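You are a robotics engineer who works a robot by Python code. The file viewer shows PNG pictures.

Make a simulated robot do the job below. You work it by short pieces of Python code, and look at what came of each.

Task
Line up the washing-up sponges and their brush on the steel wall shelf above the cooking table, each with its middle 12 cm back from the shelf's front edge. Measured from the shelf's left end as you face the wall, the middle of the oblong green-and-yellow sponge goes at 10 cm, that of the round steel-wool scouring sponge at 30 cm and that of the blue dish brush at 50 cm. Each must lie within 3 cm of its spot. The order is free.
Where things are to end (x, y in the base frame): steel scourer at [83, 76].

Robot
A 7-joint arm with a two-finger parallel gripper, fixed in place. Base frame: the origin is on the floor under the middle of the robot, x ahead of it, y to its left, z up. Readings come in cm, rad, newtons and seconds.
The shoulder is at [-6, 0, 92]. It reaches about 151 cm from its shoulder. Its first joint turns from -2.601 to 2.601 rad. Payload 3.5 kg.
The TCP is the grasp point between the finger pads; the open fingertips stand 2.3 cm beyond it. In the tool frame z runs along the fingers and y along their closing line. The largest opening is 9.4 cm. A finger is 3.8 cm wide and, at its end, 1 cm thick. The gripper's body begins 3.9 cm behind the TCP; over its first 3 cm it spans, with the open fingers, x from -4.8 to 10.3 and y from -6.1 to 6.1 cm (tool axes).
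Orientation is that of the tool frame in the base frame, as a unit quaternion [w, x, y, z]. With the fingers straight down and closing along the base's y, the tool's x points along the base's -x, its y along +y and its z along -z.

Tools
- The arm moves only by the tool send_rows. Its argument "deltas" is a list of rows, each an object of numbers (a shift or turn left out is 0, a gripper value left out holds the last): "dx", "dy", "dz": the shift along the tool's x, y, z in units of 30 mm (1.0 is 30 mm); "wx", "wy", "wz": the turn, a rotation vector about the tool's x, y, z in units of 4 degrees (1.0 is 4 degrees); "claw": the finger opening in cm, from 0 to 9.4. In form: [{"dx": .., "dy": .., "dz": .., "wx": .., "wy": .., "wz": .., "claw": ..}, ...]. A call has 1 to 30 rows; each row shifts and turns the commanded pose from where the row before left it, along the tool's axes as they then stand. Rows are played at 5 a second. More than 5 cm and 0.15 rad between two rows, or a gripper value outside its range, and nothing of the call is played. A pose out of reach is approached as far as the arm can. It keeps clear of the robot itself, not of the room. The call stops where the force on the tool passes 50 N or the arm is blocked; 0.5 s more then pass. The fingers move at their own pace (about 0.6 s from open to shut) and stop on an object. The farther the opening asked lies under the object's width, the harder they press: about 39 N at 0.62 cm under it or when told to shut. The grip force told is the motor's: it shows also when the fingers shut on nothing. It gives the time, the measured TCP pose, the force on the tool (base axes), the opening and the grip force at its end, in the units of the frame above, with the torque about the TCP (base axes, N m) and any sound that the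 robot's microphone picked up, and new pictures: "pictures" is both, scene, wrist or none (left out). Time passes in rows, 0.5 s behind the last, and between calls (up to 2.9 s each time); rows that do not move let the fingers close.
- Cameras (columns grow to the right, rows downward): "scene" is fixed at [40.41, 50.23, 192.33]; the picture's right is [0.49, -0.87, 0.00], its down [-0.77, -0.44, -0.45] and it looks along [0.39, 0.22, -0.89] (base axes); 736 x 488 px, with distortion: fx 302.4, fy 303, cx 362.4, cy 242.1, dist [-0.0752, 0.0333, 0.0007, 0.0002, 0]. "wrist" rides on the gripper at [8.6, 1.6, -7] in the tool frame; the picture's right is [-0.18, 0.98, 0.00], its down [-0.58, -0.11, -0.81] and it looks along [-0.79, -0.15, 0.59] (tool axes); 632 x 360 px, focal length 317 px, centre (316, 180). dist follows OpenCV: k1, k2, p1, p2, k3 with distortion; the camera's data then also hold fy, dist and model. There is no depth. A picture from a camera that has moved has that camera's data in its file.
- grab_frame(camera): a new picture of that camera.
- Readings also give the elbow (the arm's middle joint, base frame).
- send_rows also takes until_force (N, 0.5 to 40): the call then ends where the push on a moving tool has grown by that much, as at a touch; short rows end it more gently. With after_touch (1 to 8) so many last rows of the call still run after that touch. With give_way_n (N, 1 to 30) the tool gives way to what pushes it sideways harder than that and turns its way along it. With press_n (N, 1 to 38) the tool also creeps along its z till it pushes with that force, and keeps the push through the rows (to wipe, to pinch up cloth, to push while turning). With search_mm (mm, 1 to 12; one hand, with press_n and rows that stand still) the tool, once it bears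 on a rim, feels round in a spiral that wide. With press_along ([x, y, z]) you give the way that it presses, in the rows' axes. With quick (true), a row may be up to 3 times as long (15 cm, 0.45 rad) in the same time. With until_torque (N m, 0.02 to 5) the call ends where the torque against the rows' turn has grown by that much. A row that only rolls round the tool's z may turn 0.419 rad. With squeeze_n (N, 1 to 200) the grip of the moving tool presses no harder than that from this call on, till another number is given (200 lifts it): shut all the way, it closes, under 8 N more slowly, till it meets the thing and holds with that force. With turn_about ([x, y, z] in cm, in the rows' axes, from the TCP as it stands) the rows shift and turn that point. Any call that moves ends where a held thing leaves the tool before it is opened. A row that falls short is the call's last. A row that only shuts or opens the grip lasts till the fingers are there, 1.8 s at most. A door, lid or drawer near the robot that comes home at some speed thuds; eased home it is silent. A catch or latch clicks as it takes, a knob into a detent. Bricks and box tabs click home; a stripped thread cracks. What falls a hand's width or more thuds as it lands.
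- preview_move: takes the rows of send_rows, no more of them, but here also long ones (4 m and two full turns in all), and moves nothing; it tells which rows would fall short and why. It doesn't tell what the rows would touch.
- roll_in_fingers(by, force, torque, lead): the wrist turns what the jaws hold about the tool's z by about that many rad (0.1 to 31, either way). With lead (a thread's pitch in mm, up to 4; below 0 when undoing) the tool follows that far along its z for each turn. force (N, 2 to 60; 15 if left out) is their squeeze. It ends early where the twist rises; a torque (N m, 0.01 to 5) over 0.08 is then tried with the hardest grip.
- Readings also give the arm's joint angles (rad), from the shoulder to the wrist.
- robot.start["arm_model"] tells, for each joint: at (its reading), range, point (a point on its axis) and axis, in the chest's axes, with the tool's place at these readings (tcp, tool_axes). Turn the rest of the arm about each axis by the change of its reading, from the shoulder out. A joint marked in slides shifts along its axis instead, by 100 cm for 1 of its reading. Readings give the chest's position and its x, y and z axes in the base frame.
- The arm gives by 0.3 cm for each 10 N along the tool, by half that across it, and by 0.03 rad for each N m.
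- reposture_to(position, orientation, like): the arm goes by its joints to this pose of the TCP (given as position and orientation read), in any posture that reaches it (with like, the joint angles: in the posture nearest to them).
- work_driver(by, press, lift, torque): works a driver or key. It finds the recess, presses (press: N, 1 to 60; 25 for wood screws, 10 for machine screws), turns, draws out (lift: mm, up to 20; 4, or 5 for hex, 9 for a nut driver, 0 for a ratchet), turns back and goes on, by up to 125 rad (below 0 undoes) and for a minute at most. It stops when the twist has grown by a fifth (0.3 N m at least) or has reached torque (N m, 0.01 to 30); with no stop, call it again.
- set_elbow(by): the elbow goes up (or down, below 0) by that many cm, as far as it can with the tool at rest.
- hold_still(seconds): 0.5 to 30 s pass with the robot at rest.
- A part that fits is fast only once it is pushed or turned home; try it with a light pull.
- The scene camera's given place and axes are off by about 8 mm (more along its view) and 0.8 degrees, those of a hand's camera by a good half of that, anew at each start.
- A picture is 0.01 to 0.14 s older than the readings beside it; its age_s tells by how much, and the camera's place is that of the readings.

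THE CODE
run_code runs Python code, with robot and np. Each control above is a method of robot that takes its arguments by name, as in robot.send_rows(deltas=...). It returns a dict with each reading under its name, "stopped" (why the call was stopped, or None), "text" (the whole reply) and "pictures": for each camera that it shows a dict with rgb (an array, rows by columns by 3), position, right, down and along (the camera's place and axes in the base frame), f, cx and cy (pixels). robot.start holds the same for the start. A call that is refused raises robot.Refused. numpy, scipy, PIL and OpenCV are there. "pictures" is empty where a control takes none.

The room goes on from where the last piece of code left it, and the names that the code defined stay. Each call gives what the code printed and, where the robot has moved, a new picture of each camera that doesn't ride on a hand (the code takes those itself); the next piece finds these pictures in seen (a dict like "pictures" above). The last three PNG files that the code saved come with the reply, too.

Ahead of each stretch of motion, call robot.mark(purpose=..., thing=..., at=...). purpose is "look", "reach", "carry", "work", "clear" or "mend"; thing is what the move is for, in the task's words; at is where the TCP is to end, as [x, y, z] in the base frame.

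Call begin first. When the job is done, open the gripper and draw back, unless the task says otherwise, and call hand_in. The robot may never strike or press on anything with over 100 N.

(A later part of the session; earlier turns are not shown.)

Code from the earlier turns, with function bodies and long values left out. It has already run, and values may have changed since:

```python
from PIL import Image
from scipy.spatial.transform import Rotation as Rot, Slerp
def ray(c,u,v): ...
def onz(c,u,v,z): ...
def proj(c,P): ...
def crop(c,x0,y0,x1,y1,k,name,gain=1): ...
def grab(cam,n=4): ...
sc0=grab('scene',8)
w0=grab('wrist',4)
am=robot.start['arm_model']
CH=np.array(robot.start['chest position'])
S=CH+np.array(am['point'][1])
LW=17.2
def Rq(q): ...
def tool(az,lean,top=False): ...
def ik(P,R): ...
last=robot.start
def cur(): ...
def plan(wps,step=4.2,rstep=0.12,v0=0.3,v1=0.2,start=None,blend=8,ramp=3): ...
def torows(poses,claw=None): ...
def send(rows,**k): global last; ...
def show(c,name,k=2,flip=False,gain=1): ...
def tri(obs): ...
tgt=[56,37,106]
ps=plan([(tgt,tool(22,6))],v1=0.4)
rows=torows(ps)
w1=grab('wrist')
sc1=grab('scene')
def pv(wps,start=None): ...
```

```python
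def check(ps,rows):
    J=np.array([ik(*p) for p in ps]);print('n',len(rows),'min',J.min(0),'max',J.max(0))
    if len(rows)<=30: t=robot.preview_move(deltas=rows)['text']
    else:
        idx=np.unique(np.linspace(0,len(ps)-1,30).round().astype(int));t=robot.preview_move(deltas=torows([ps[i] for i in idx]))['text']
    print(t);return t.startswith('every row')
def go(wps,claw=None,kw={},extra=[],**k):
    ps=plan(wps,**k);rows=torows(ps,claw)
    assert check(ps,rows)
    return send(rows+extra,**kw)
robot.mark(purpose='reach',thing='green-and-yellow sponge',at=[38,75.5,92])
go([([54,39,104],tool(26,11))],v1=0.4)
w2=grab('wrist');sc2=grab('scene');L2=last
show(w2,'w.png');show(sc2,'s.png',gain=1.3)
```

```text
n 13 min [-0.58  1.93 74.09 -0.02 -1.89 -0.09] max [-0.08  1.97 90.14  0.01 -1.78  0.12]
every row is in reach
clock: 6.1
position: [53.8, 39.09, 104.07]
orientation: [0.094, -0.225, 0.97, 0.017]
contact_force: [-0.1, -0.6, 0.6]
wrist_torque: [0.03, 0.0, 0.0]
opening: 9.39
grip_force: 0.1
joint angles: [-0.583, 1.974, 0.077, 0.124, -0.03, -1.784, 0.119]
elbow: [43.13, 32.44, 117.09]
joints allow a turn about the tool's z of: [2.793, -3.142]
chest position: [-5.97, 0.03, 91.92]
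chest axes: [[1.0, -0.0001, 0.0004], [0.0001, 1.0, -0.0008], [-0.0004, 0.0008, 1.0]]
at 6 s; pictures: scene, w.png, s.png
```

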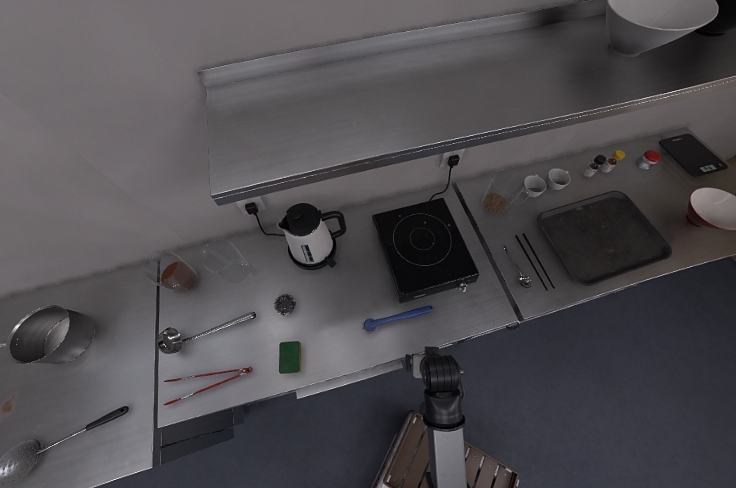

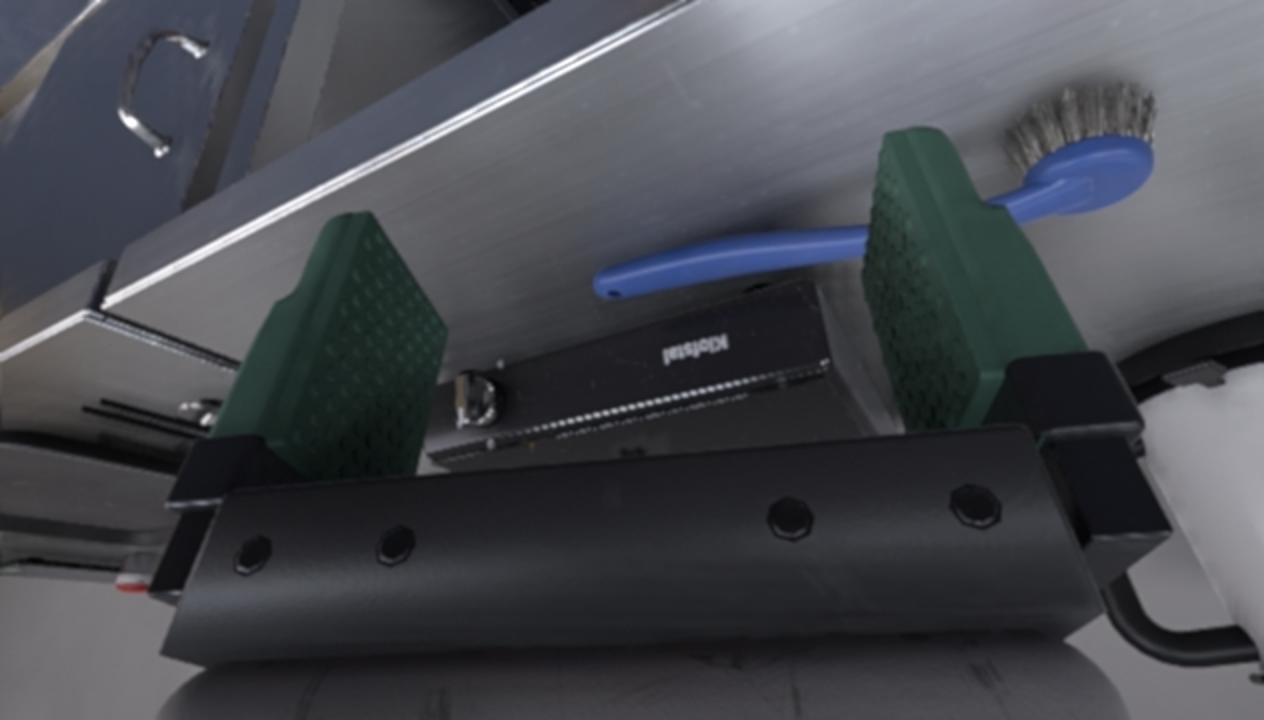

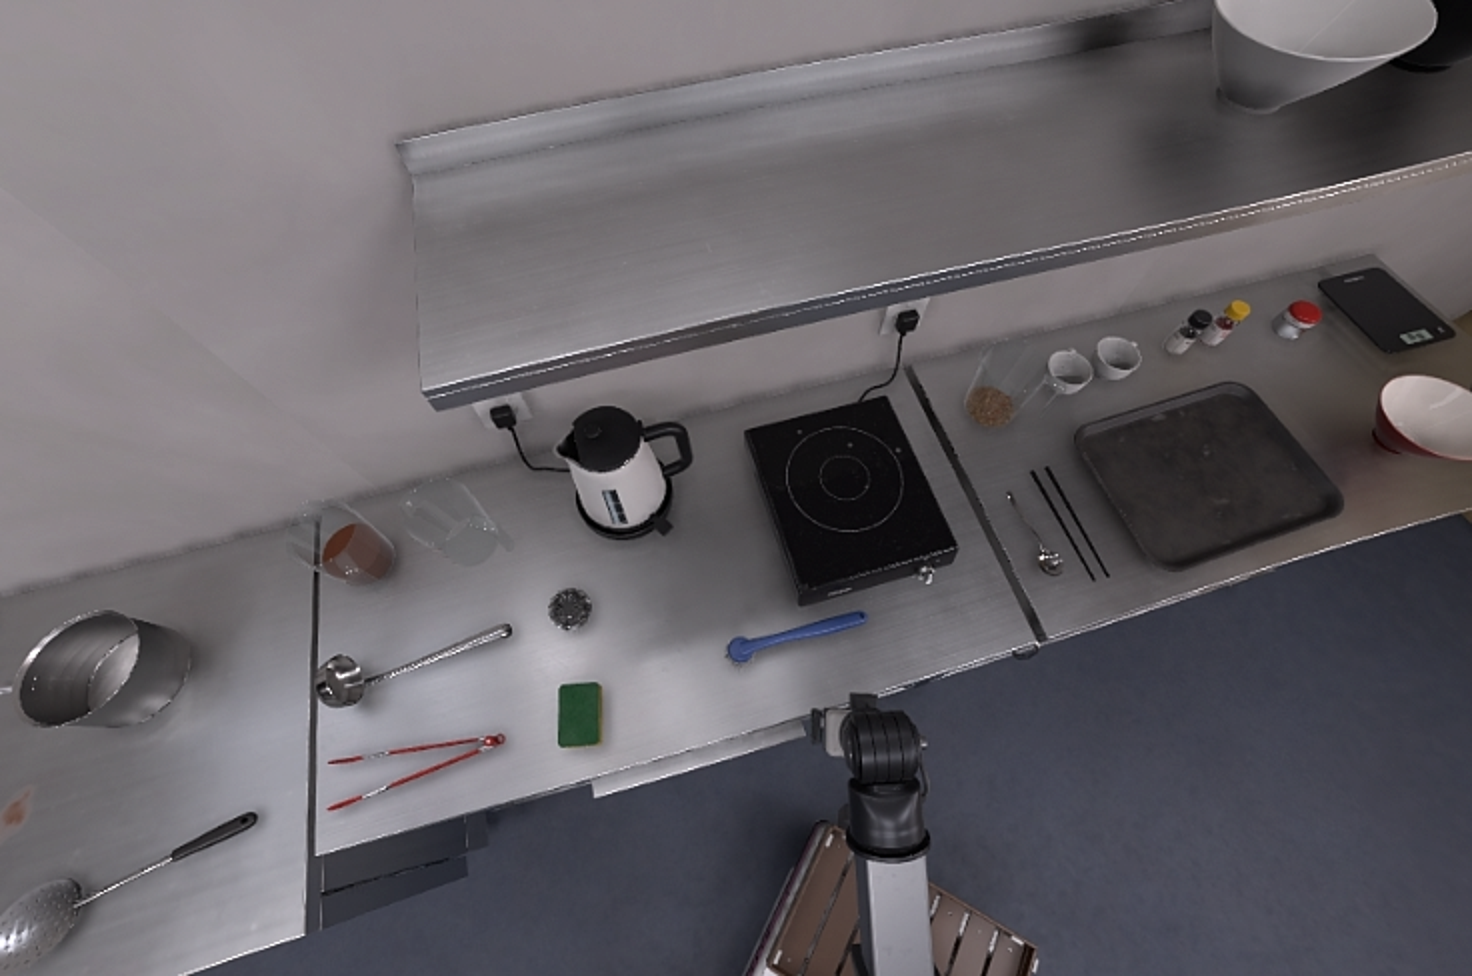

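```python
for o in [[(w1,398,43),(w2,44,156)],[(w1,322,163),(w2,41.5,205)],[(w1,339.5,152.5),(w2,51,201)],[(w2,307,146.5),(sc0,430.5,307.3)],[(w2,545,89),(sc0,369.8,324.3)],[(w2,348,174.5),(sc0,419.3,295.3)],[(w2,413,182),(sc0,401,292.7)]]:
    print(tri(o))
for z in (91,92,93):
    c=[onz(sc0,255+u/10-.5,280+v/10-.5,z) for u,v in [(245,620),(447,608),(443,925),(238,938)]]
    d=c[0]+c[1]-c[2]-c[3]
    print(z,np.mean(c,0),np.linalg.norm(d)/2,np.linalg.norm(c[1]+c[2]-c[0]-c[3])/2,np.degrees(np.arctan2(d[1],d[0])))
    a,b=[onz(sc0,255+u/10-.5,280+v/10-.5,z) for u,v in [(192,248),(412,248)]];print((a+b)/2,np.linalg.norm(a-b))
```

```text
(array([85.66, 14.1 , 89.19]), [0.02, 0.02])
(array([101.18,   7.78,  90.1 ]), [0.17, 0.17])
(array([99.19,  9.82, 90.06]), [0.13, 0.13])
(array([75.01, 43.78, 90.25]), [0.65, 0.65])
(array([58.66, 58.67, 93.07]), [0.86, 0.86])
(array([75.95, 48.99, 92.89]), [0.67, 0.67])
(array([72.64, 54.93, 94.98]), [1.03, 1.03])
91 [38.05 75.91 91.  ] 9.693409206707347 6.5150554969566326 34.30004843545135
[51.24 87.06 91.  ] 7.607114689073309
92 [38.07 75.66 92.  ] 9.597747416450698 6.4507600711503015 34.30004843545136
[51.13 86.69 92.  ] 7.532042008829813
93 [38.1 75.4 93. ] 9.502085626194035 6.386464645343956 34.300048435451366
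[51.03 86.33 93.  ] 7.456969328586315
at 6 s; pictures: none, as the robot has not moved
```

```python
robot.mark(purpose='reach',thing='green-and-yellow sponge',at=[37.3,77,92.6])
go([([31,72.5,99.5],tool(34,27))],v0=0.4)
w3=grab('wrist');sc3=grab('scene');L3=last
show(w3,'w.png');show(sc3,'s.png',gain=1.3)
```

```text
n 13 min [-1.15  1.87 72.94 -0.24 -1.78  0.12] max [-0.59  1.97 77.99 -0.03 -1.46  0.53]
every row is in reach
clock: 9.7
position: [31.27, 72.51, 100.04]
orientation: [0.221, -0.284, 0.93, 0.071]
contact_force: [1.2, 0.0, 0.3]
wrist_torque: [-0.03, 0.02, 0.01]
opening: 9.39
grip_force: 0.0
joint angles: [-1.141, 1.876, 0.099, 0.141, -0.232, -1.466, 0.524]
elbow: [20.95, 59.12, 112.57]
joints allow a turn about the tool's z of: [2.443, -3.491]
chest position: [-5.99, 0.07, 91.92]
chest axes: [[1.0, 0.0, 0.0005], [0.0, 1.0, -0.0013], [-0.0005, 0.0013, 1.0]]
at 10 s; pictures: scene, w.png, s.png
```

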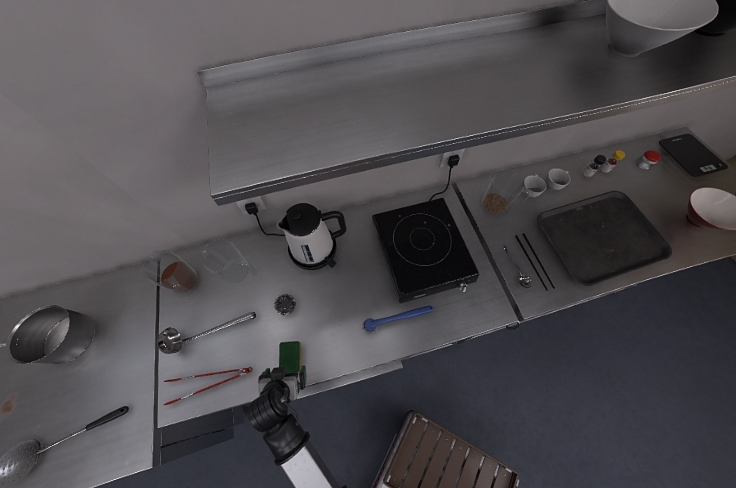

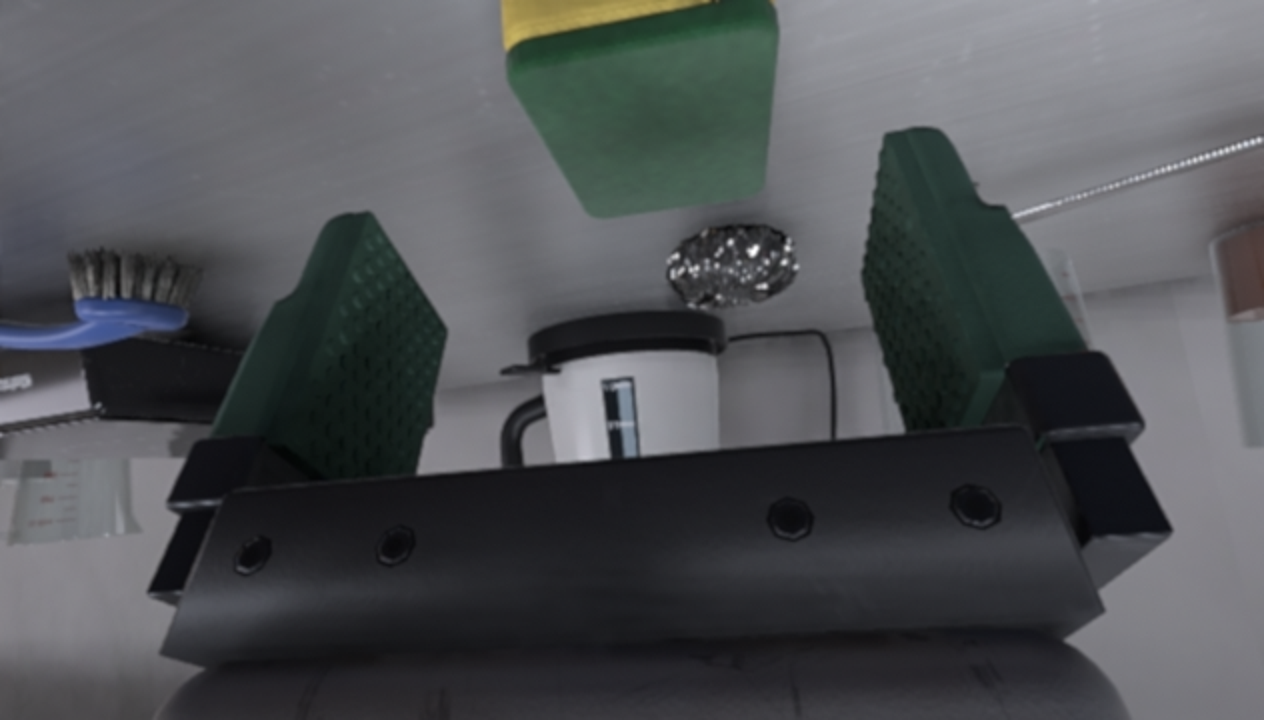

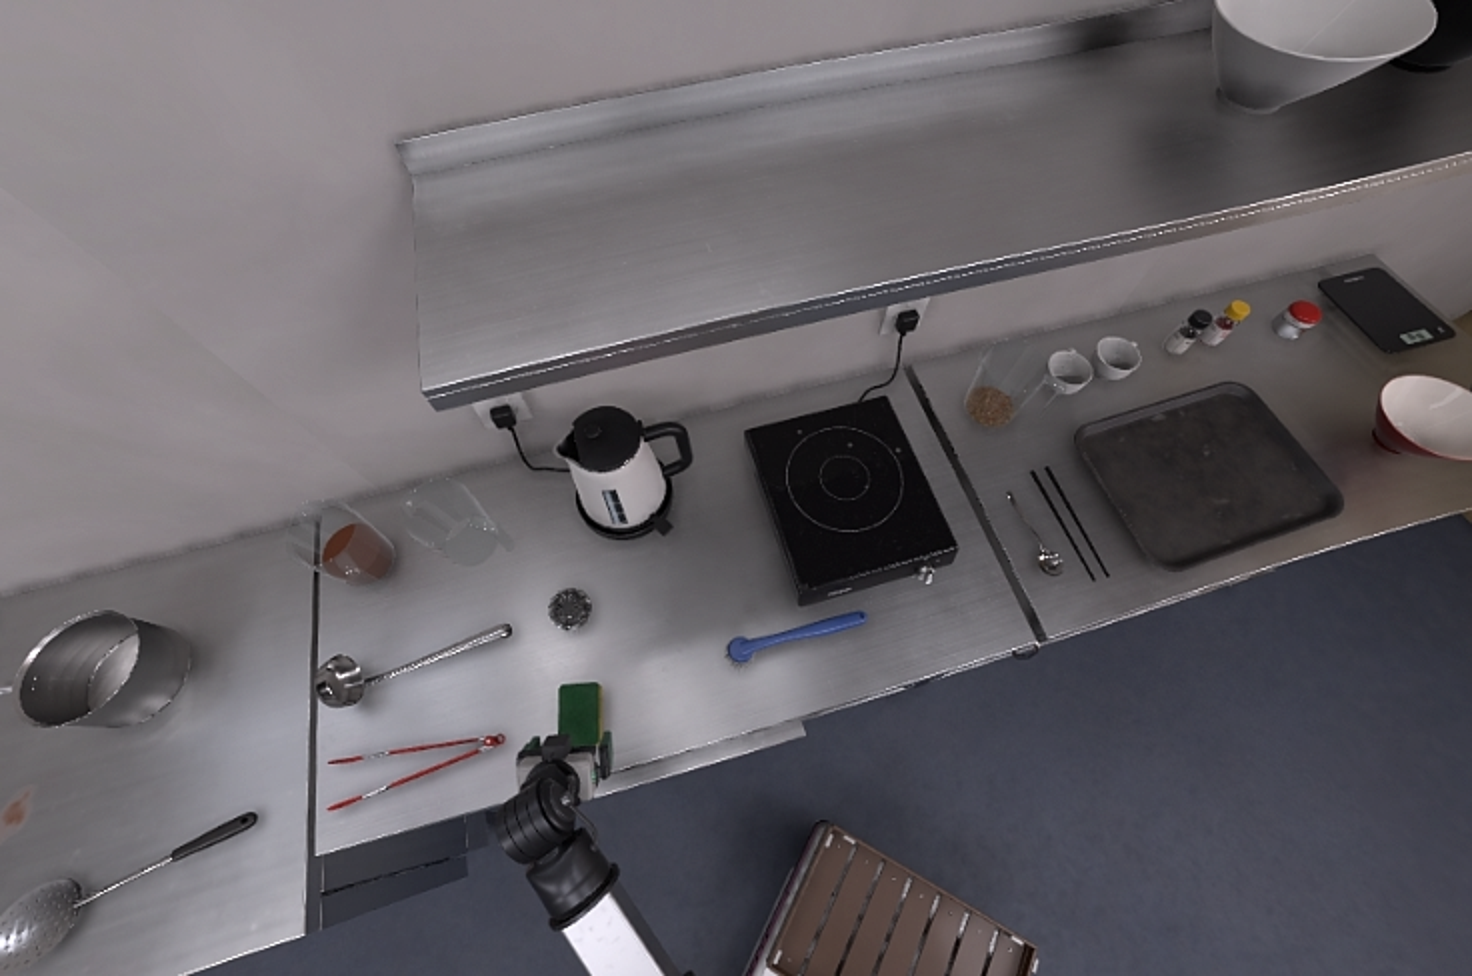

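```python
from scipy.optimize import least_squares
h=lambda u,v:(u/2-.25,v/2-.25)
b10=lambda u,v:(255+u/10-.5,280+v/10-.5)
cams={'s':sc0,'w0':w0,'w1':w1,'w2':w2,'w3':w3}
pts={
'tc':[('w1',*h(796,86)),('w2',*h(88,312)),('s',*h(1046,640))],
'tc2':[('w1',*h(845,50)),('w2',*h(105,305))],
'ch1':[('w1',*h(644,326)),('w2',*h(83,409)),('s',*h(1108.5,576))],
'ch2':[('w1',*h(679,305)),('w2',*h(102,402)),('s',*h(1094,579.5))],
'ch3':[('w1',*h(878,428)),('s',*h(1033,471))],
'hole':[('w2',*h(614,293)),('s',430.5,307.2)],
'head':[('w2',*h(1090,178)),('w3',*h(132,320)),('s',369.8,324.2)],
'logo':[('w2',*h(696,349)),('s',419.3,295.3)],
'hob':[('w2',*h(826,364)),('w3',*h(98,410)),('s',400.5,292.7)],
'sp1':[('w3',*h(764,195)),('s',*b10(245,620))],
'sp2':[('w3',*h(590,220)),('s',*b10(447,608))],
'sp3':[('w3',*h(503,68)),('s',*b10(443,925))],
'sp4':[('w3',*h(780,20)),('s',*b10(238,938))],
'sco':[('w3',*h(733,266)),('s',*b10(302,248))],
'ket':[('w2',*h(1195,374)),('w3',*h(515,371)),('s',*h(663,526))],
}
def adj(c,x):
    B=np.stack([c['right'],c['down'],c['along']],1);B2=B@Rot.from_rotvec(x[3:]).as_matrix()
    d=dict(c);d['position']=c['position']+B@x[:3];d['right'],d['down'],d['along']=B2.T;return d
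extra_res=[]
def BA():
    names=list(pts);X0=np.array([tri([(cams[k],u,v) for k,u,v in pts[n]])[0] for n in names])
    def res(x):
        C={k:adj(c,x[:6] if k=='s' else x[6:12]) for k,c in cams.items()};X=x[12:].reshape(-1,3)
        r=[x[:6]/np.array([.5,.5,1,.009,.009,.009]),x[6:12]/np.array([.3,.3,.5,.005,.005,.005])]
        for n,P in zip(names,X):
            for k,u,v in pts[n]: r.append((proj(C[k],P)[0]-[u,v])/(0.7 if k=='s' else 1.5))
        for f in extra_res:r.append(f(C,dict(zip(names,X))))
        return np.concatenate(r)
    o=least_squares(res,np.r_[np.zeros(12),X0.ravel()],loss='soft_l1',x_scale='jac')
    print('cost',o.cost,'scene',o.x[:3],np.degrees(o.x[3:6]),'wrist',o.x[6:9],np.degrees(o.x[9:12]))
    X=dict(zip(names,o.x[12:].reshape(-1,3)))
    for n in names:print(n,X[n])
    return o.x[:6],o.x[6:12],X
xs,xw,X=BA()
P,R=cur()
F=[P+R@np.array(f) for f in [(1.9,4.7,2.3),(-1.9,4.7,2.3),(1.9,-4.7,2.3),(-1.9,-4.7,2.3)]]
print(proj(w3,F)*2,proj(adj(w3,xw),F)*2)
```

```text
cost 8.990216021362356 scene [-0.15  0.06 -0.27] [-0.54 -0.69  0.47] wrist [-0.04 -0.06  0.03] [0.02 0.18 0.15]
tc [85.63 14.18 88.98]
tc2 [84.02 15.75 89.22]
ch1 [101.47   7.76  89.68]
ch2 [99.48  9.85 89.69]
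ch3 [115.08  26.28  90.14]
hole [73.15 44.01 91.03]
head [57.84 59.09 92.92]
logo [74.31 49.1  93.34]
hob [70.68 54.72 95.46]
sp1 [38.54 81.75 92.92]
sp2 [42.09 76.4  92.87]
sp3 [34.14 71.2  92.98]
sp4 [30.67 76.3  93.12]
sco [49.47 87.9  91.51]
ket [69.72 81.03 93.88]
[[898.69 126.74]
 [871.26 283.96]
 [368.07 209.14]
 [451.63 335.  ]] [[899.04 129.9 ]
 [871.32 286.54]
 [367.06 213.03]
 [450.93 338.44]]
at 10 s; pictures: none, as the robot has not moved
```

```python
SC=adj(sc0,xs)
for z in (148,149,150,151,152):
    A=onz(SC,210.6,195.2,z);B=onz(SC,735,76,z);C=onz(SC,206,87.5,z)
    e=(B-A)/np.linalg.norm(B-A);n=np.array([-e[1],e[0],0])
    print(z,A,e*100,'depth',(C-A)@n,(C-A)@e,'wall',C@n,'spot',A+30*e+12*n)
print([onz(SC,*q,89.4)@n for q in [(158,428),(520,321),(735,256),(159,258),(453,185)]])
hd=lambda a:np.array([np.cos(np.radians(a)),np.sin(np.radians(a)),0])
G=np.array([36.36,76.41,93.15])-0.8*hd(34);RG=tool(34,28)
robot.mark(purpose='reach',thing='green-and-yellow sponge',at=G.tolist())
go([(G+[0,0,2.5]-1.2*hd(34),RG),(G,RG)],step=2.2,blend=2,ramp=2)
w4=grab('wrist');show(w4,'w.png')
```

```text
148 [ 53.88  90.82 148.  ] [ 71.08 -70.34   0.  ] depth 31.82413450332746 0.04393536221751327 wall 134.2789640778221 spot [ 83.65  78.25 148.  ]
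149 [ 53.57  89.91 149.  ] [ 71.08 -70.34   0.  ] depth 31.109674176649218 0.04294900159113874 wall 132.70110628664614 spot [ 83.34  77.34 149.  ]
150 [ 53.27  89.   150.  ] [ 71.08 -70.34   0.  ] depth 30.395213849970986 0.04196264096475599 wall 131.12324849547022 spot [ 83.03  76.43 150.  ]
151 [ 52.96  88.09 151.  ] [ 71.08 -70.34   0.  ] depth 29.680753523292754 0.04097628033837558 wall 129.54539070429428 spot [ 82.72  75.52 151.  ]
152 [ 52.65  87.18 152.  ] [ 71.08 -70.34   0.  ] depth 28.9662931966145 0.03998991971198628 wall 127.9675329131183 spot [ 82.42  74.61 152.  ]
[np.float64(70.45025693922946), np.float64(69.85010530021606), np.float64(69.03283052325851), np.float64(128.99560082114058), np.float64(128.89617544888284)]
n 7 min [-1.14  1.77 78.25 -0.24 -1.47  0.52] max [-1.12  1.87 81.14 -0.23 -1.35  0.53]
every row is in reach
clock: 11.5
position: [35.68, 75.77, 93.08]
orientation: [0.23, -0.282, 0.929, 0.071]
contact_force: [-1.3, 0.1, -0.5]
wrist_torque: [-0.02, 0.01, 0.01]
opening: 9.39
grip_force: 0.0
joint angles: [-1.114, 1.775, 0.113, 0.155, -0.239, -1.347, 0.525]
elbow: [24.74, 62.39, 106.54]
joints allow a turn about the tool's z of: [2.443, -3.491]
chest position: [-5.98, 0.08, 91.92]
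chest axes: [[1.0, 0.0, 0.0005], [0.0, 1.0, -0.0014], [-0.0005, 0.0014, 1.0]]
at 12 s; pictures: scene, w.png
```

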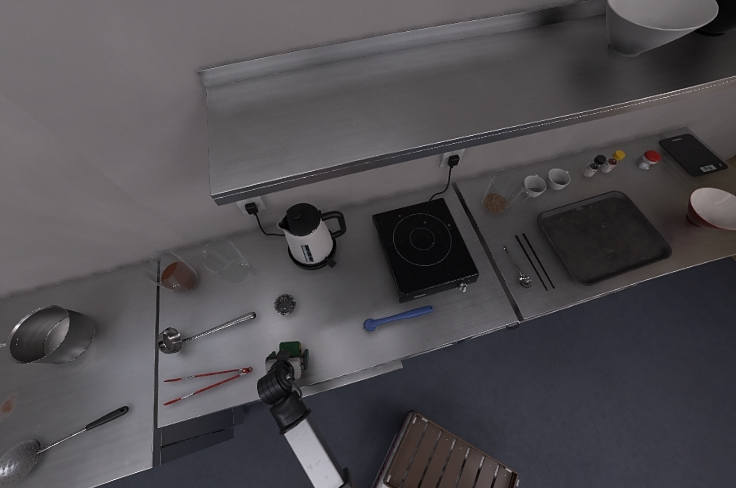

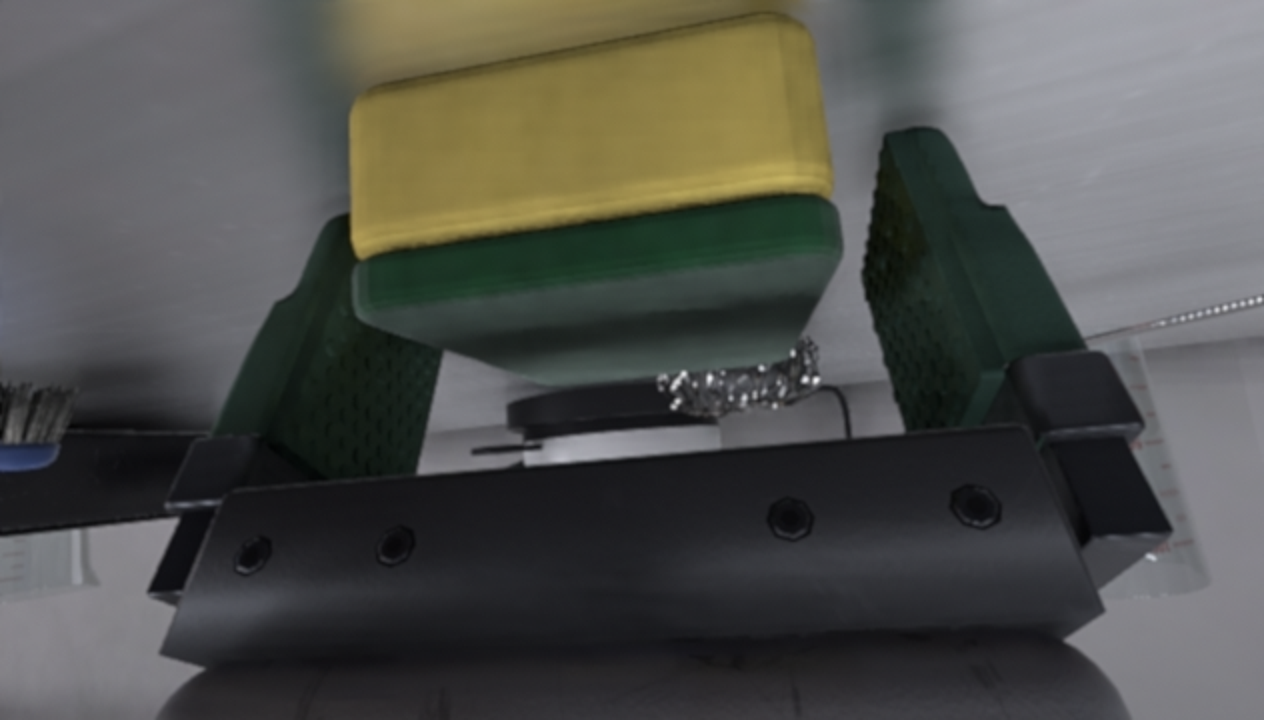

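```python
def onplane(c,u,v,p0,n):
    o,d=ray(c,u,v);return o+d*((np.array(p0)-o)@n)/(d@n)
W4=adj(w4,xw);p0=(X['sp3']+X['sp4'])/2
print([onplane(W4,*h(*q),p0,hd(34)) for q in [(570,47),(590,224),(595,280),(351,180),(825,110)]])
robot.mark(purpose='reach',thing='green-and-yellow sponge',at=G.tolist())
send([{'claw':0}],squeeze_n=10)
Gs=cur()
w5=grab('wrist');show(w5,'w.png')
```

```text
[array([32.36, 73.82, 90.08]), array([32.33, 73.87, 92.37]), array([32.32, 73.87, 93.05]), array([34.02, 71.37, 91.32]), array([30.76, 76.19, 91.45])]
clock: 15.1
position: [35.66, 75.78, 93.11]
orientation: [0.233, -0.283, 0.928, 0.073]
contact_force: [0.3, 0.7, 1.2]
mean force: [-0.06, 0.13, 0.1]
wrist_torque: [0.01, -0.02, 0.0]
opening: 5.36
grip_force: 6.7
joint angles: [-1.114, 1.775, 0.113, 0.155, -0.239, -1.344, 0.527]
elbow: [24.62, 62.35, 106.39]
joints allow a turn about the tool's z of: [2.443, -3.491]
chest position: [-5.98, 0.07, 91.92]
chest axes: [[1.0, 0.0, 0.0005], [0.0, 1.0, -0.0014], [-0.0005, 0.0014, 1.0]]
at 15 s; pictures: scene, w.png
```

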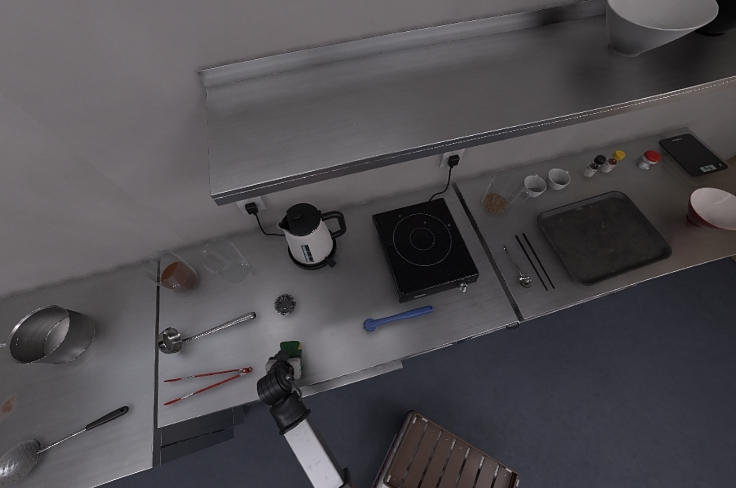

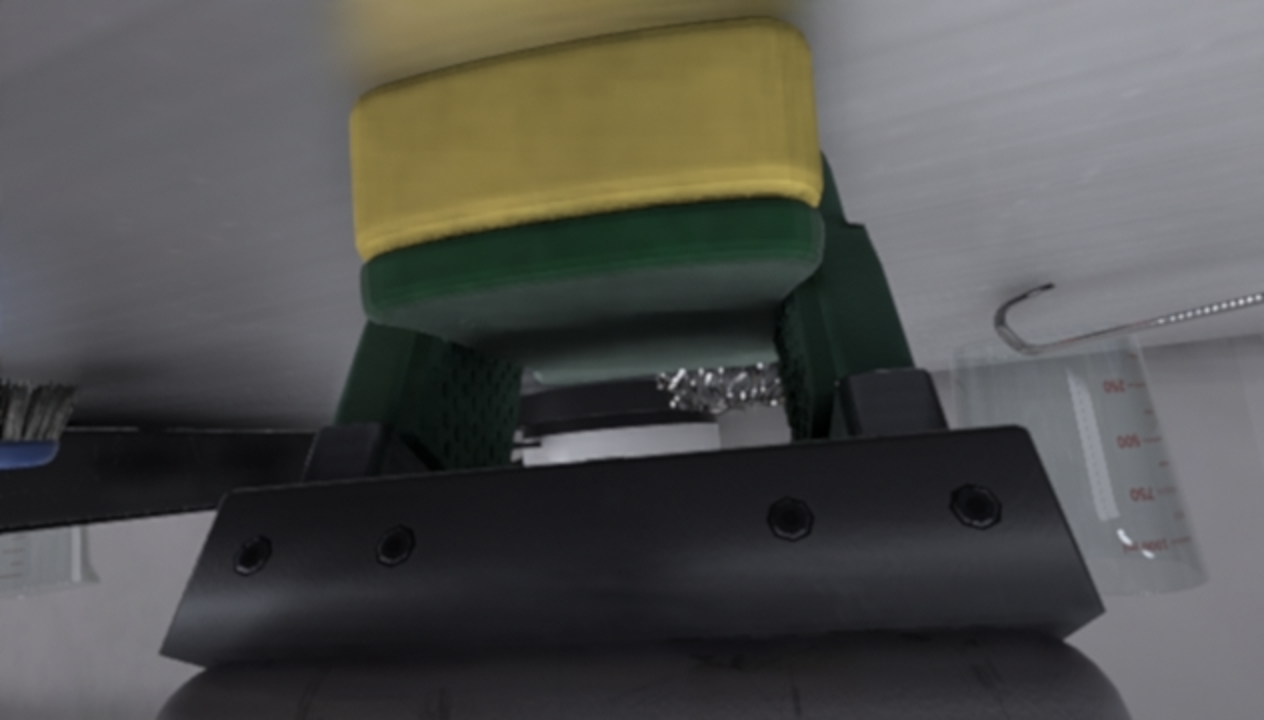

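```python
E=np.array([.7108,-.7034,0]);Nn=np.array([.7034,.7108,0]);UP=np.array([0,0,1.])
O=np.array([83,76,0.])-30*E-12*Nn
sh=lambda a,b,z:O+a*E+b*Nn+z*UP
insh=lambda P:np.array([(P-O)@E,(P-O)@Nn,P[2]])
print(insh(cur()[0]))
robot.mark(purpose='carry',thing='green-and-yellow sponge',at=sh(10,11.1,153.6).tolist())
P,R=cur()
go([(P+[0,0,8],R),(sh(8,-13,151),tool(44,34)),(sh(9.3,-9,158),tool(45,34)),(sh(10,-3,158),tool(45.3,34))],blend=5,v1=0.3)
w6=grab('wrist');sc6=grab('scene');L6=last
show(w6,'w.png');show(sc6,'s.png',gain=1.3)
```

```text
[ -3.49 -21.46  93.11]
n 21 min [-1.11  1.77 80.87 -0.24 -1.72  0.08] max [ -0.9    2.31 122.43  -0.06  -1.34   0.53]
every row is in reach
clock: 19.8
position: [58.17, 79.82, 157.61]
orientation: [0.271, -0.368, 0.883, 0.11]
contact_force: [-0.7, 0.9, -1.0]
wrist_torque: [-0.01, 0.0, -0.02]
opening: 5.34
grip_force: 5.9
joint angles: [-0.902, 2.283, 0.326, 0.36, -0.068, -1.693, 0.086]
elbow: [46.97, 67.03, 165.5]
joints allow a turn about the tool's z of: [2.793, -2.967]
chest position: [-5.97, 0.08, 91.92]
chest axes: [[1.0, 0.0, 0.0003], [0.0, 1.0, -0.0014], [-0.0003, 0.0014, 1.0]]
at 20 s; pictures: scene, w.png, s.png
```

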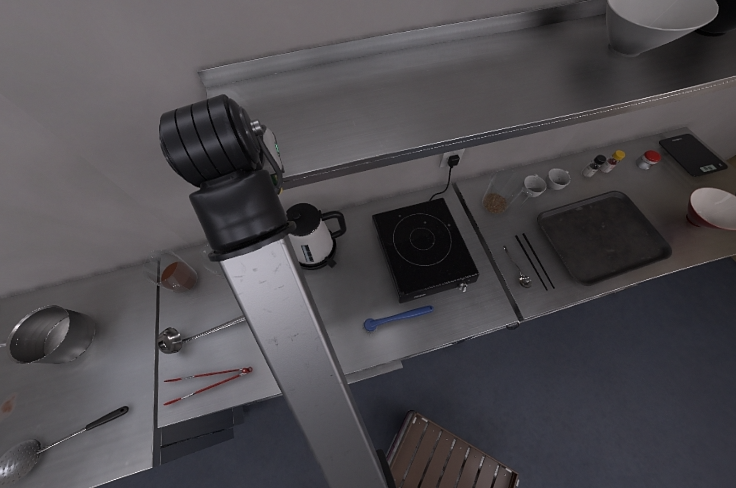

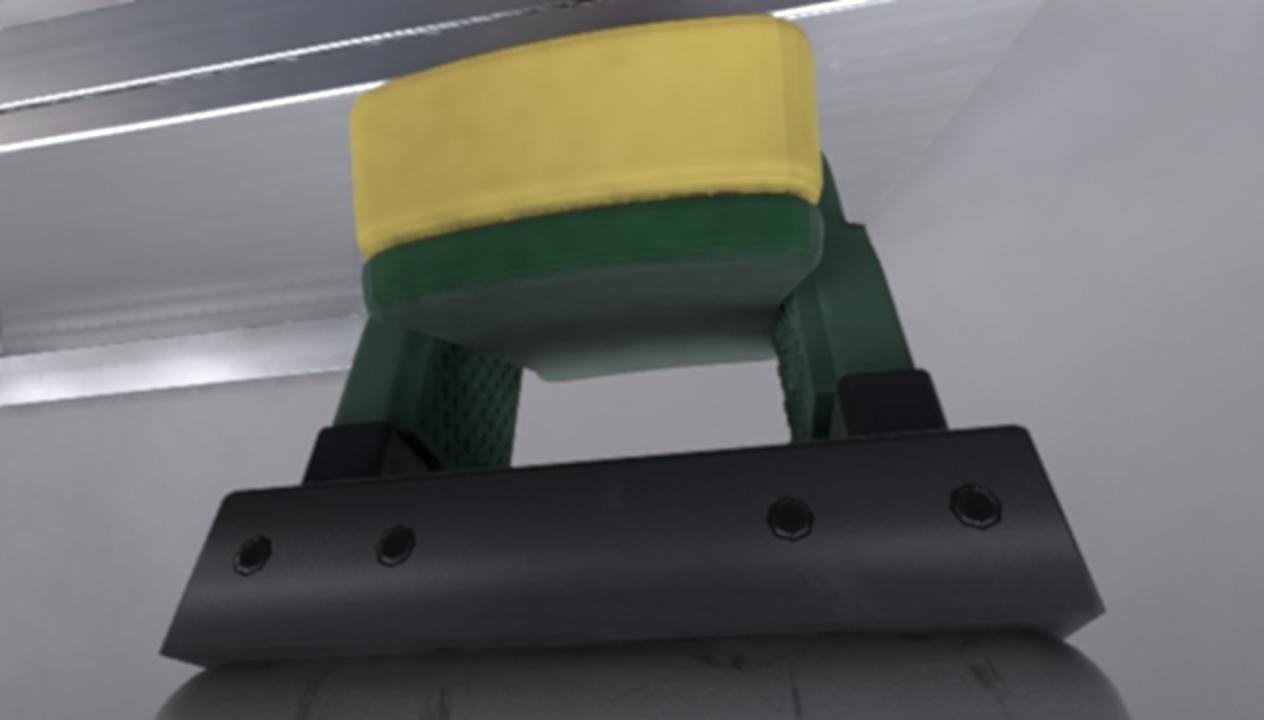

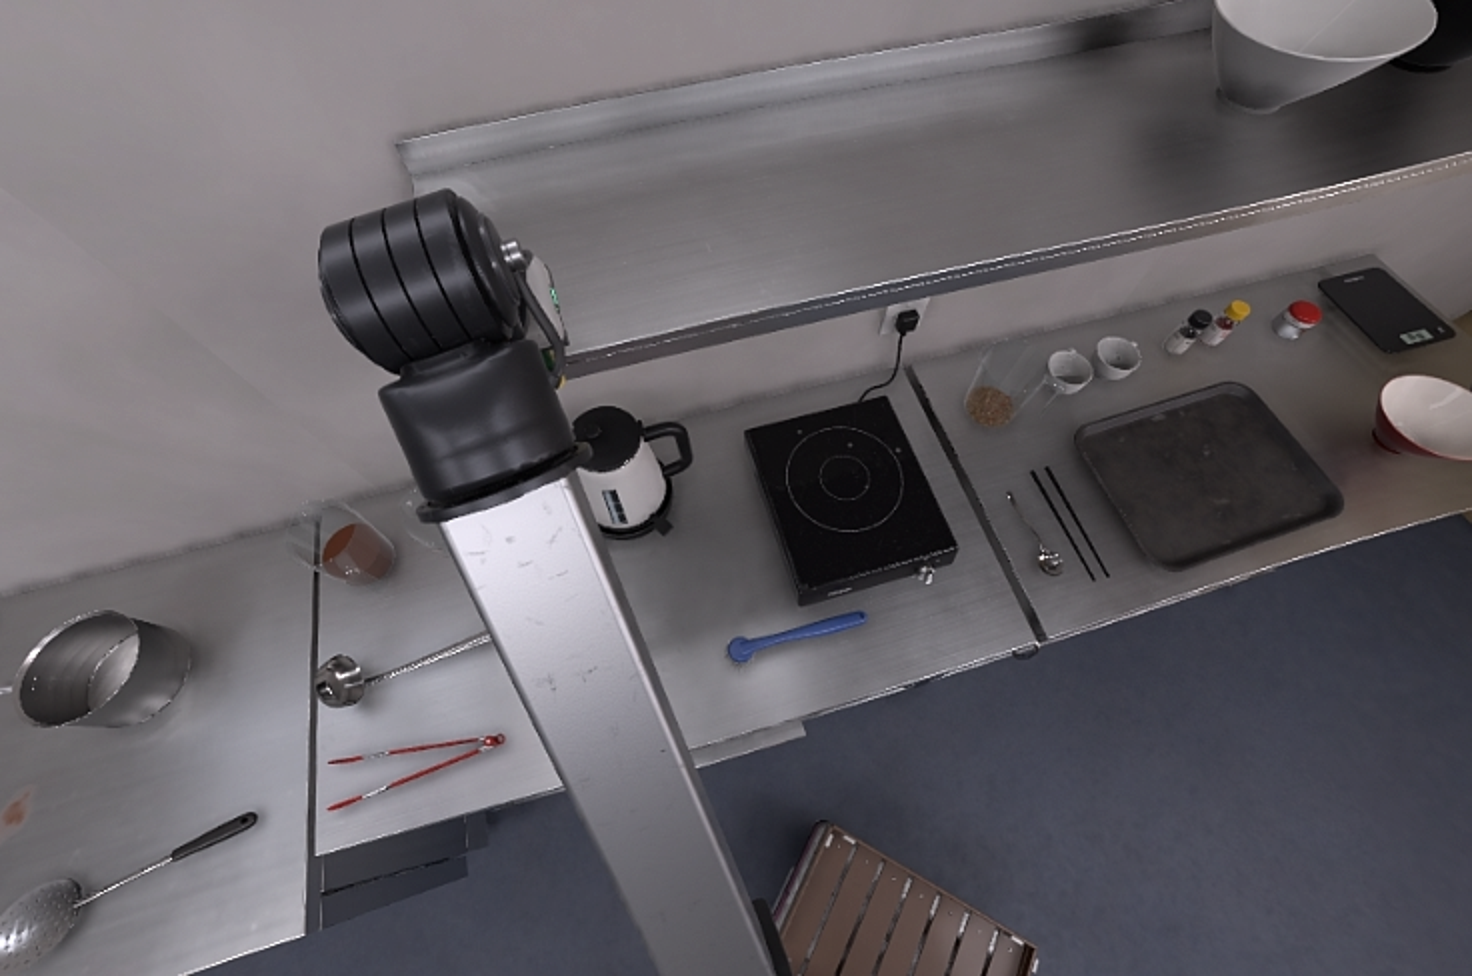

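```python
W6=adj(w6,xw)
for z in (149,150,151,152):
    print(z,'front w',[insh(onz(W6,*h(*q),z))[:2] for q in [(2,150),(350,91),(850,5)]],'s',[insh(onz(SC,*q,z))[:2] for q in [(210.6,195.2),(299.5,173.6),(735,76)]])
    print('   left w',[insh(onz(W6,*h(*q),z))[:2] for q in [(1044,3),(960,108),(875,215)]],'s',[insh(onz(SC,*q,z))[:2] for q in [(206,87.5)]],'back w',[insh(onz(W6,*h(*q),z))[:2] for q in [(10,356),(350,315)]])
```

```text
149 front w [array([30.05,  2.91]), array([18.19,  3.21]), array([3.91, 3.51])] s [array([-0.7 ,  1.19]), array([15.65,  1.24]), array([113.53,   1.19])]
   left w [array([-1.63,  5.21]), array([-1.75, 12.14]), array([-2.09, 28.3 ])] s [array([-0.66, 32.3 ])] back w [array([77.81, 38.76]), array([42.03, 40.07])]
150 front w [array([27.76,  1.18]), array([17.14,  1.45]), array([4.35, 1.72])] s [array([-0.28,  0.33]), array([15.7 ,  0.38]), array([111.32,   0.33])]
   left w [array([-0.62,  3.24]), array([-0.73,  9.45]), array([-1.03, 23.93])] s [array([-0.24, 30.72])] back w [array([70.55, 33.3 ]), array([38.5 , 34.48])]
151 front w [array([25.48, -0.55]), array([16.09, -0.31]), array([ 4.78, -0.07])] s [array([ 0.14, -0.54]), array([15.74, -0.49]), array([109.12,  -0.54])]
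   left w [array([0.39, 1.27]), array([0.29, 6.76]), array([ 0.03, 19.56])] s [array([ 0.18, 29.14])] back w [array([63.3 , 27.85]), array([34.97, 28.88])]
152 front w [array([23.19, -2.28]), array([15.04, -2.07]), array([ 5.22, -1.86])] s [array([ 0.57, -1.4 ]), array([15.79, -1.35]), array([106.92,  -1.4 ])]
   left w [array([ 1.41, -0.69]), array([1.32, 4.07]), array([ 1.09, 15.19])] s [array([ 0.6 , 27.56])] back w [array([56.05, 22.39]), array([31.44, 23.29])]
at 20 s; pictures: none, as the robot has not moved
```

```python
O=sh(0.2,-0.3,0)
T=sh(10,11.1,154.1);RT=tool(45.3,28.3)
robot.mark(purpose='carry',thing='green-and-yellow sponge',at=T.tolist())
go([(sh(10,8,156.8),tool(45.3,30.5)),(T+[0,0,1.0],RT)],step=3,blend=2.5,ramp=2)
print(insh(cur()[0]))
go([(T-[0,0,0.5],RT)],step=0.3,v0=1,v1=1,kw=dict(until_force=3))
print(insh(cur()[0]))
w7=grab('wrist');show(w7,'w.png')
```

```text
n 7 min [ -0.91   2.2  122.4   -0.07  -1.71   0.08] max [ -0.88   2.28 133.07  -0.04  -1.69   0.09]
every row is in reach
clock: 21.5
position: [68.2, 88.94, 155.29]
orientation: [0.223, -0.372, 0.896, 0.097]
contact_force: [0.5, 0.7, -0.5]
wrist_torque: [-0.01, -0.02, 0.01]
opening: 5.34
grip_force: 6.4
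joint angles: [-0.88, 2.203, 0.384, 0.408, -0.038, -1.71, 0.079]
elbow: [57.55, 76.82, 164.6]
joints allow a turn about the tool's z of: [2.793, -2.967]
chest position: [-6.1, 0.08, 91.95]
chest axes: [[1.0, 0.0, 0.0003], [0.0, 1.0, -0.0016], [-0.0003, 0.0016, 1.0]]
[ 10.18  11.09 155.29]
n 6 min [ -0.88   2.19 132.19  -0.04  -1.71   0.08] max [ -0.88   2.2  133.19  -0.04  -1.7    0.08]
every row is in reach
clock: 23.4
position: [67.96, 89.14, 154.0]
orientation: [0.224, -0.376, 0.894, 0.093]
contact_force: [0.0, 0.1, 0.7]
wrist_torque: [0.04, 0.0, 0.01]
opening: 5.35
grip_force: 7.1
joint angles: [-0.883, 2.194, 0.38, 0.405, -0.044, -1.705, 0.07]
elbow: [57.34, 76.77, 163.53]
joints allow a turn about the tool's z of: [2.793, -2.967]
chest position: [-6.1, 0.07, 91.95]
chest axes: [[1.0, 0.0, 0.0003], [0.0, 1.0, -0.0015], [-0.0003, 0.0015, 1.0]]
stopped in row 6: the force on the tool changed by as much as was asked; the commanded pose now lies on the row's line, as far along as the tool got
[  9.87  11.06 154.  ]
at 23 s; pictures: scene, w.png
```

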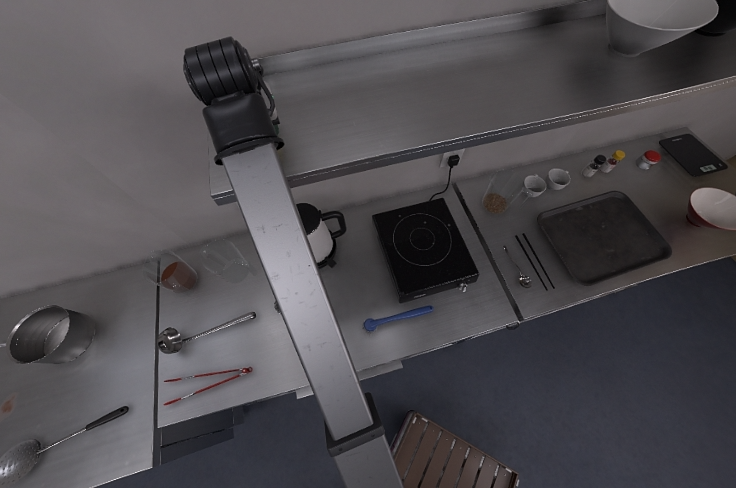

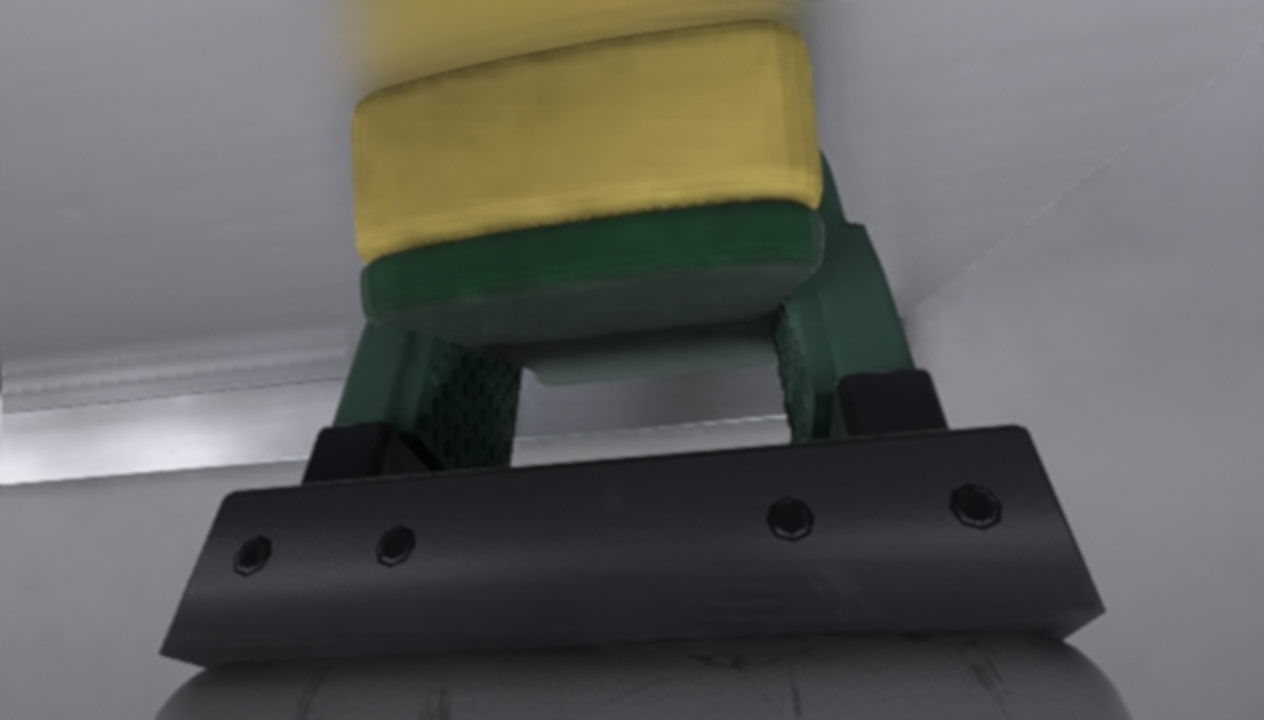

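```python
print('ladle hook',tri([(adj(w5,xw),*h(1000,320)),(SC,255.3,314.5)]))
Csc=X['sco'].copy();print(insh(Csc))
pre=np.r_[Csc[:2],99.5]-7.5*hd(47)
wps=[(sh(9.9,4,157.3),tool(45.5,31)),(sh(9.5,-10,157.3),tool(45.5,33)),(sh(8,-12,146),tool(46,32)),(pre,tool(47,28))]
ps=plan(wps,blend=4);rows=torows(ps);assert check(ps,rows)
print(np.array([insh(p[0]) for p in ps]))
robot.mark(purpose='clear',thing='green-and-yellow sponge',at=sh(9.5,-10,157.3).tolist())
send([{'claw':9.4}])
ps=plan(wps,blend=4);rows=torows(ps)
robot.mark(purpose='reach',thing='steel-wool scouring sponge',at=[49,87.4,93.2])
send(rows)
w8=grab('wrist');sc8=grab('scene');L8=last
show(w8,'w.png');show(sc8,'s.png',gain=1.3)
```

```text
ladle hook (array([41.58, 94.69, 91.21]), [0.07, 0.07])
[-2.4  -2.83 91.51]
n 22 min [-1.04  1.82 91.46 -0.11 -1.74  0.07] max [ -0.88   2.31 132.46  -0.04  -1.34   0.22]
every row is in reach
[[  9.87  11.06 154.  ]
 [  9.87   9.92 154.53]
 [  9.88   7.9  155.48]
 [  9.88   4.91 156.62]
 [  9.81   0.78 157.28]
 [  9.69  -3.41 157.3 ]
 [  9.55  -7.59 157.12]
 [  9.11 -10.45 154.36]
 [  8.57 -11.24 150.28]
 [  7.95 -11.78 146.17]
 [  7.14 -11.86 142.06]
 [  6.24 -11.71 137.97]
 [  5.35 -11.56 133.88]
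 [  4.45 -11.42 129.78]
 [  3.55 -11.27 125.69]
 [  2.66 -11.12 121.6 ]
 [  1.76 -10.97 117.51]
 [  0.87 -10.83 113.41]
 [ -0.03 -10.68 109.32]
 [ -0.92 -10.53 105.23]
 [ -1.58 -10.43 102.23]
 [ -2.   -10.36 100.32]
 [ -2.18 -10.33  99.5 ]]
clock: 24.0
position: [68.13, 89.15, 153.95]
orientation: [0.224, -0.377, 0.894, 0.092]
contact_force: [0.4, -0.7, 0.7]
mean force: [0.37, -0.09, 1.03]
wrist_torque: [-0.02, 0.04, 0.06]
opening: 9.33
grip_force: 0.1
joint angles: [-0.881, 2.194, 0.38, 0.405, -0.044, -1.705, 0.068]
elbow: [57.34, 76.77, 163.53]
joints allow a turn about the tool's z of: [2.793, -2.967]
chest position: [-6.1, 0.07, 91.95]
chest axes: [[1.0, 0.0, 0.0003], [0.0, 1.0, -0.0015], [-0.0003, 0.0015, 1.0]]
clock: 28.8
position: [44.44, 82.62, 99.34]
orientation: [0.226, -0.384, 0.89, 0.098]
contact_force: [0.3, 0.2, 0.4]
wrist_torque: [0.0, 0.04, -0.01]
opening: 9.34
grip_force: 0.1
joint angles: [-1.04, 1.82, 0.178, 0.197, -0.106, -1.332, 0.223]
elbow: [33.92, 67.83, 112.07]
joints allow a turn about the tool's z of: [2.793, -3.142]
chest position: [-6.11, 0.07, 91.95]
chest axes: [[1.0, 0.0, 0.0004], [0.0, 1.0, -0.0015], [-0.0004, 0.0015, 1.0]]
at 29 s; pictures: scene, w.png, s.png
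```

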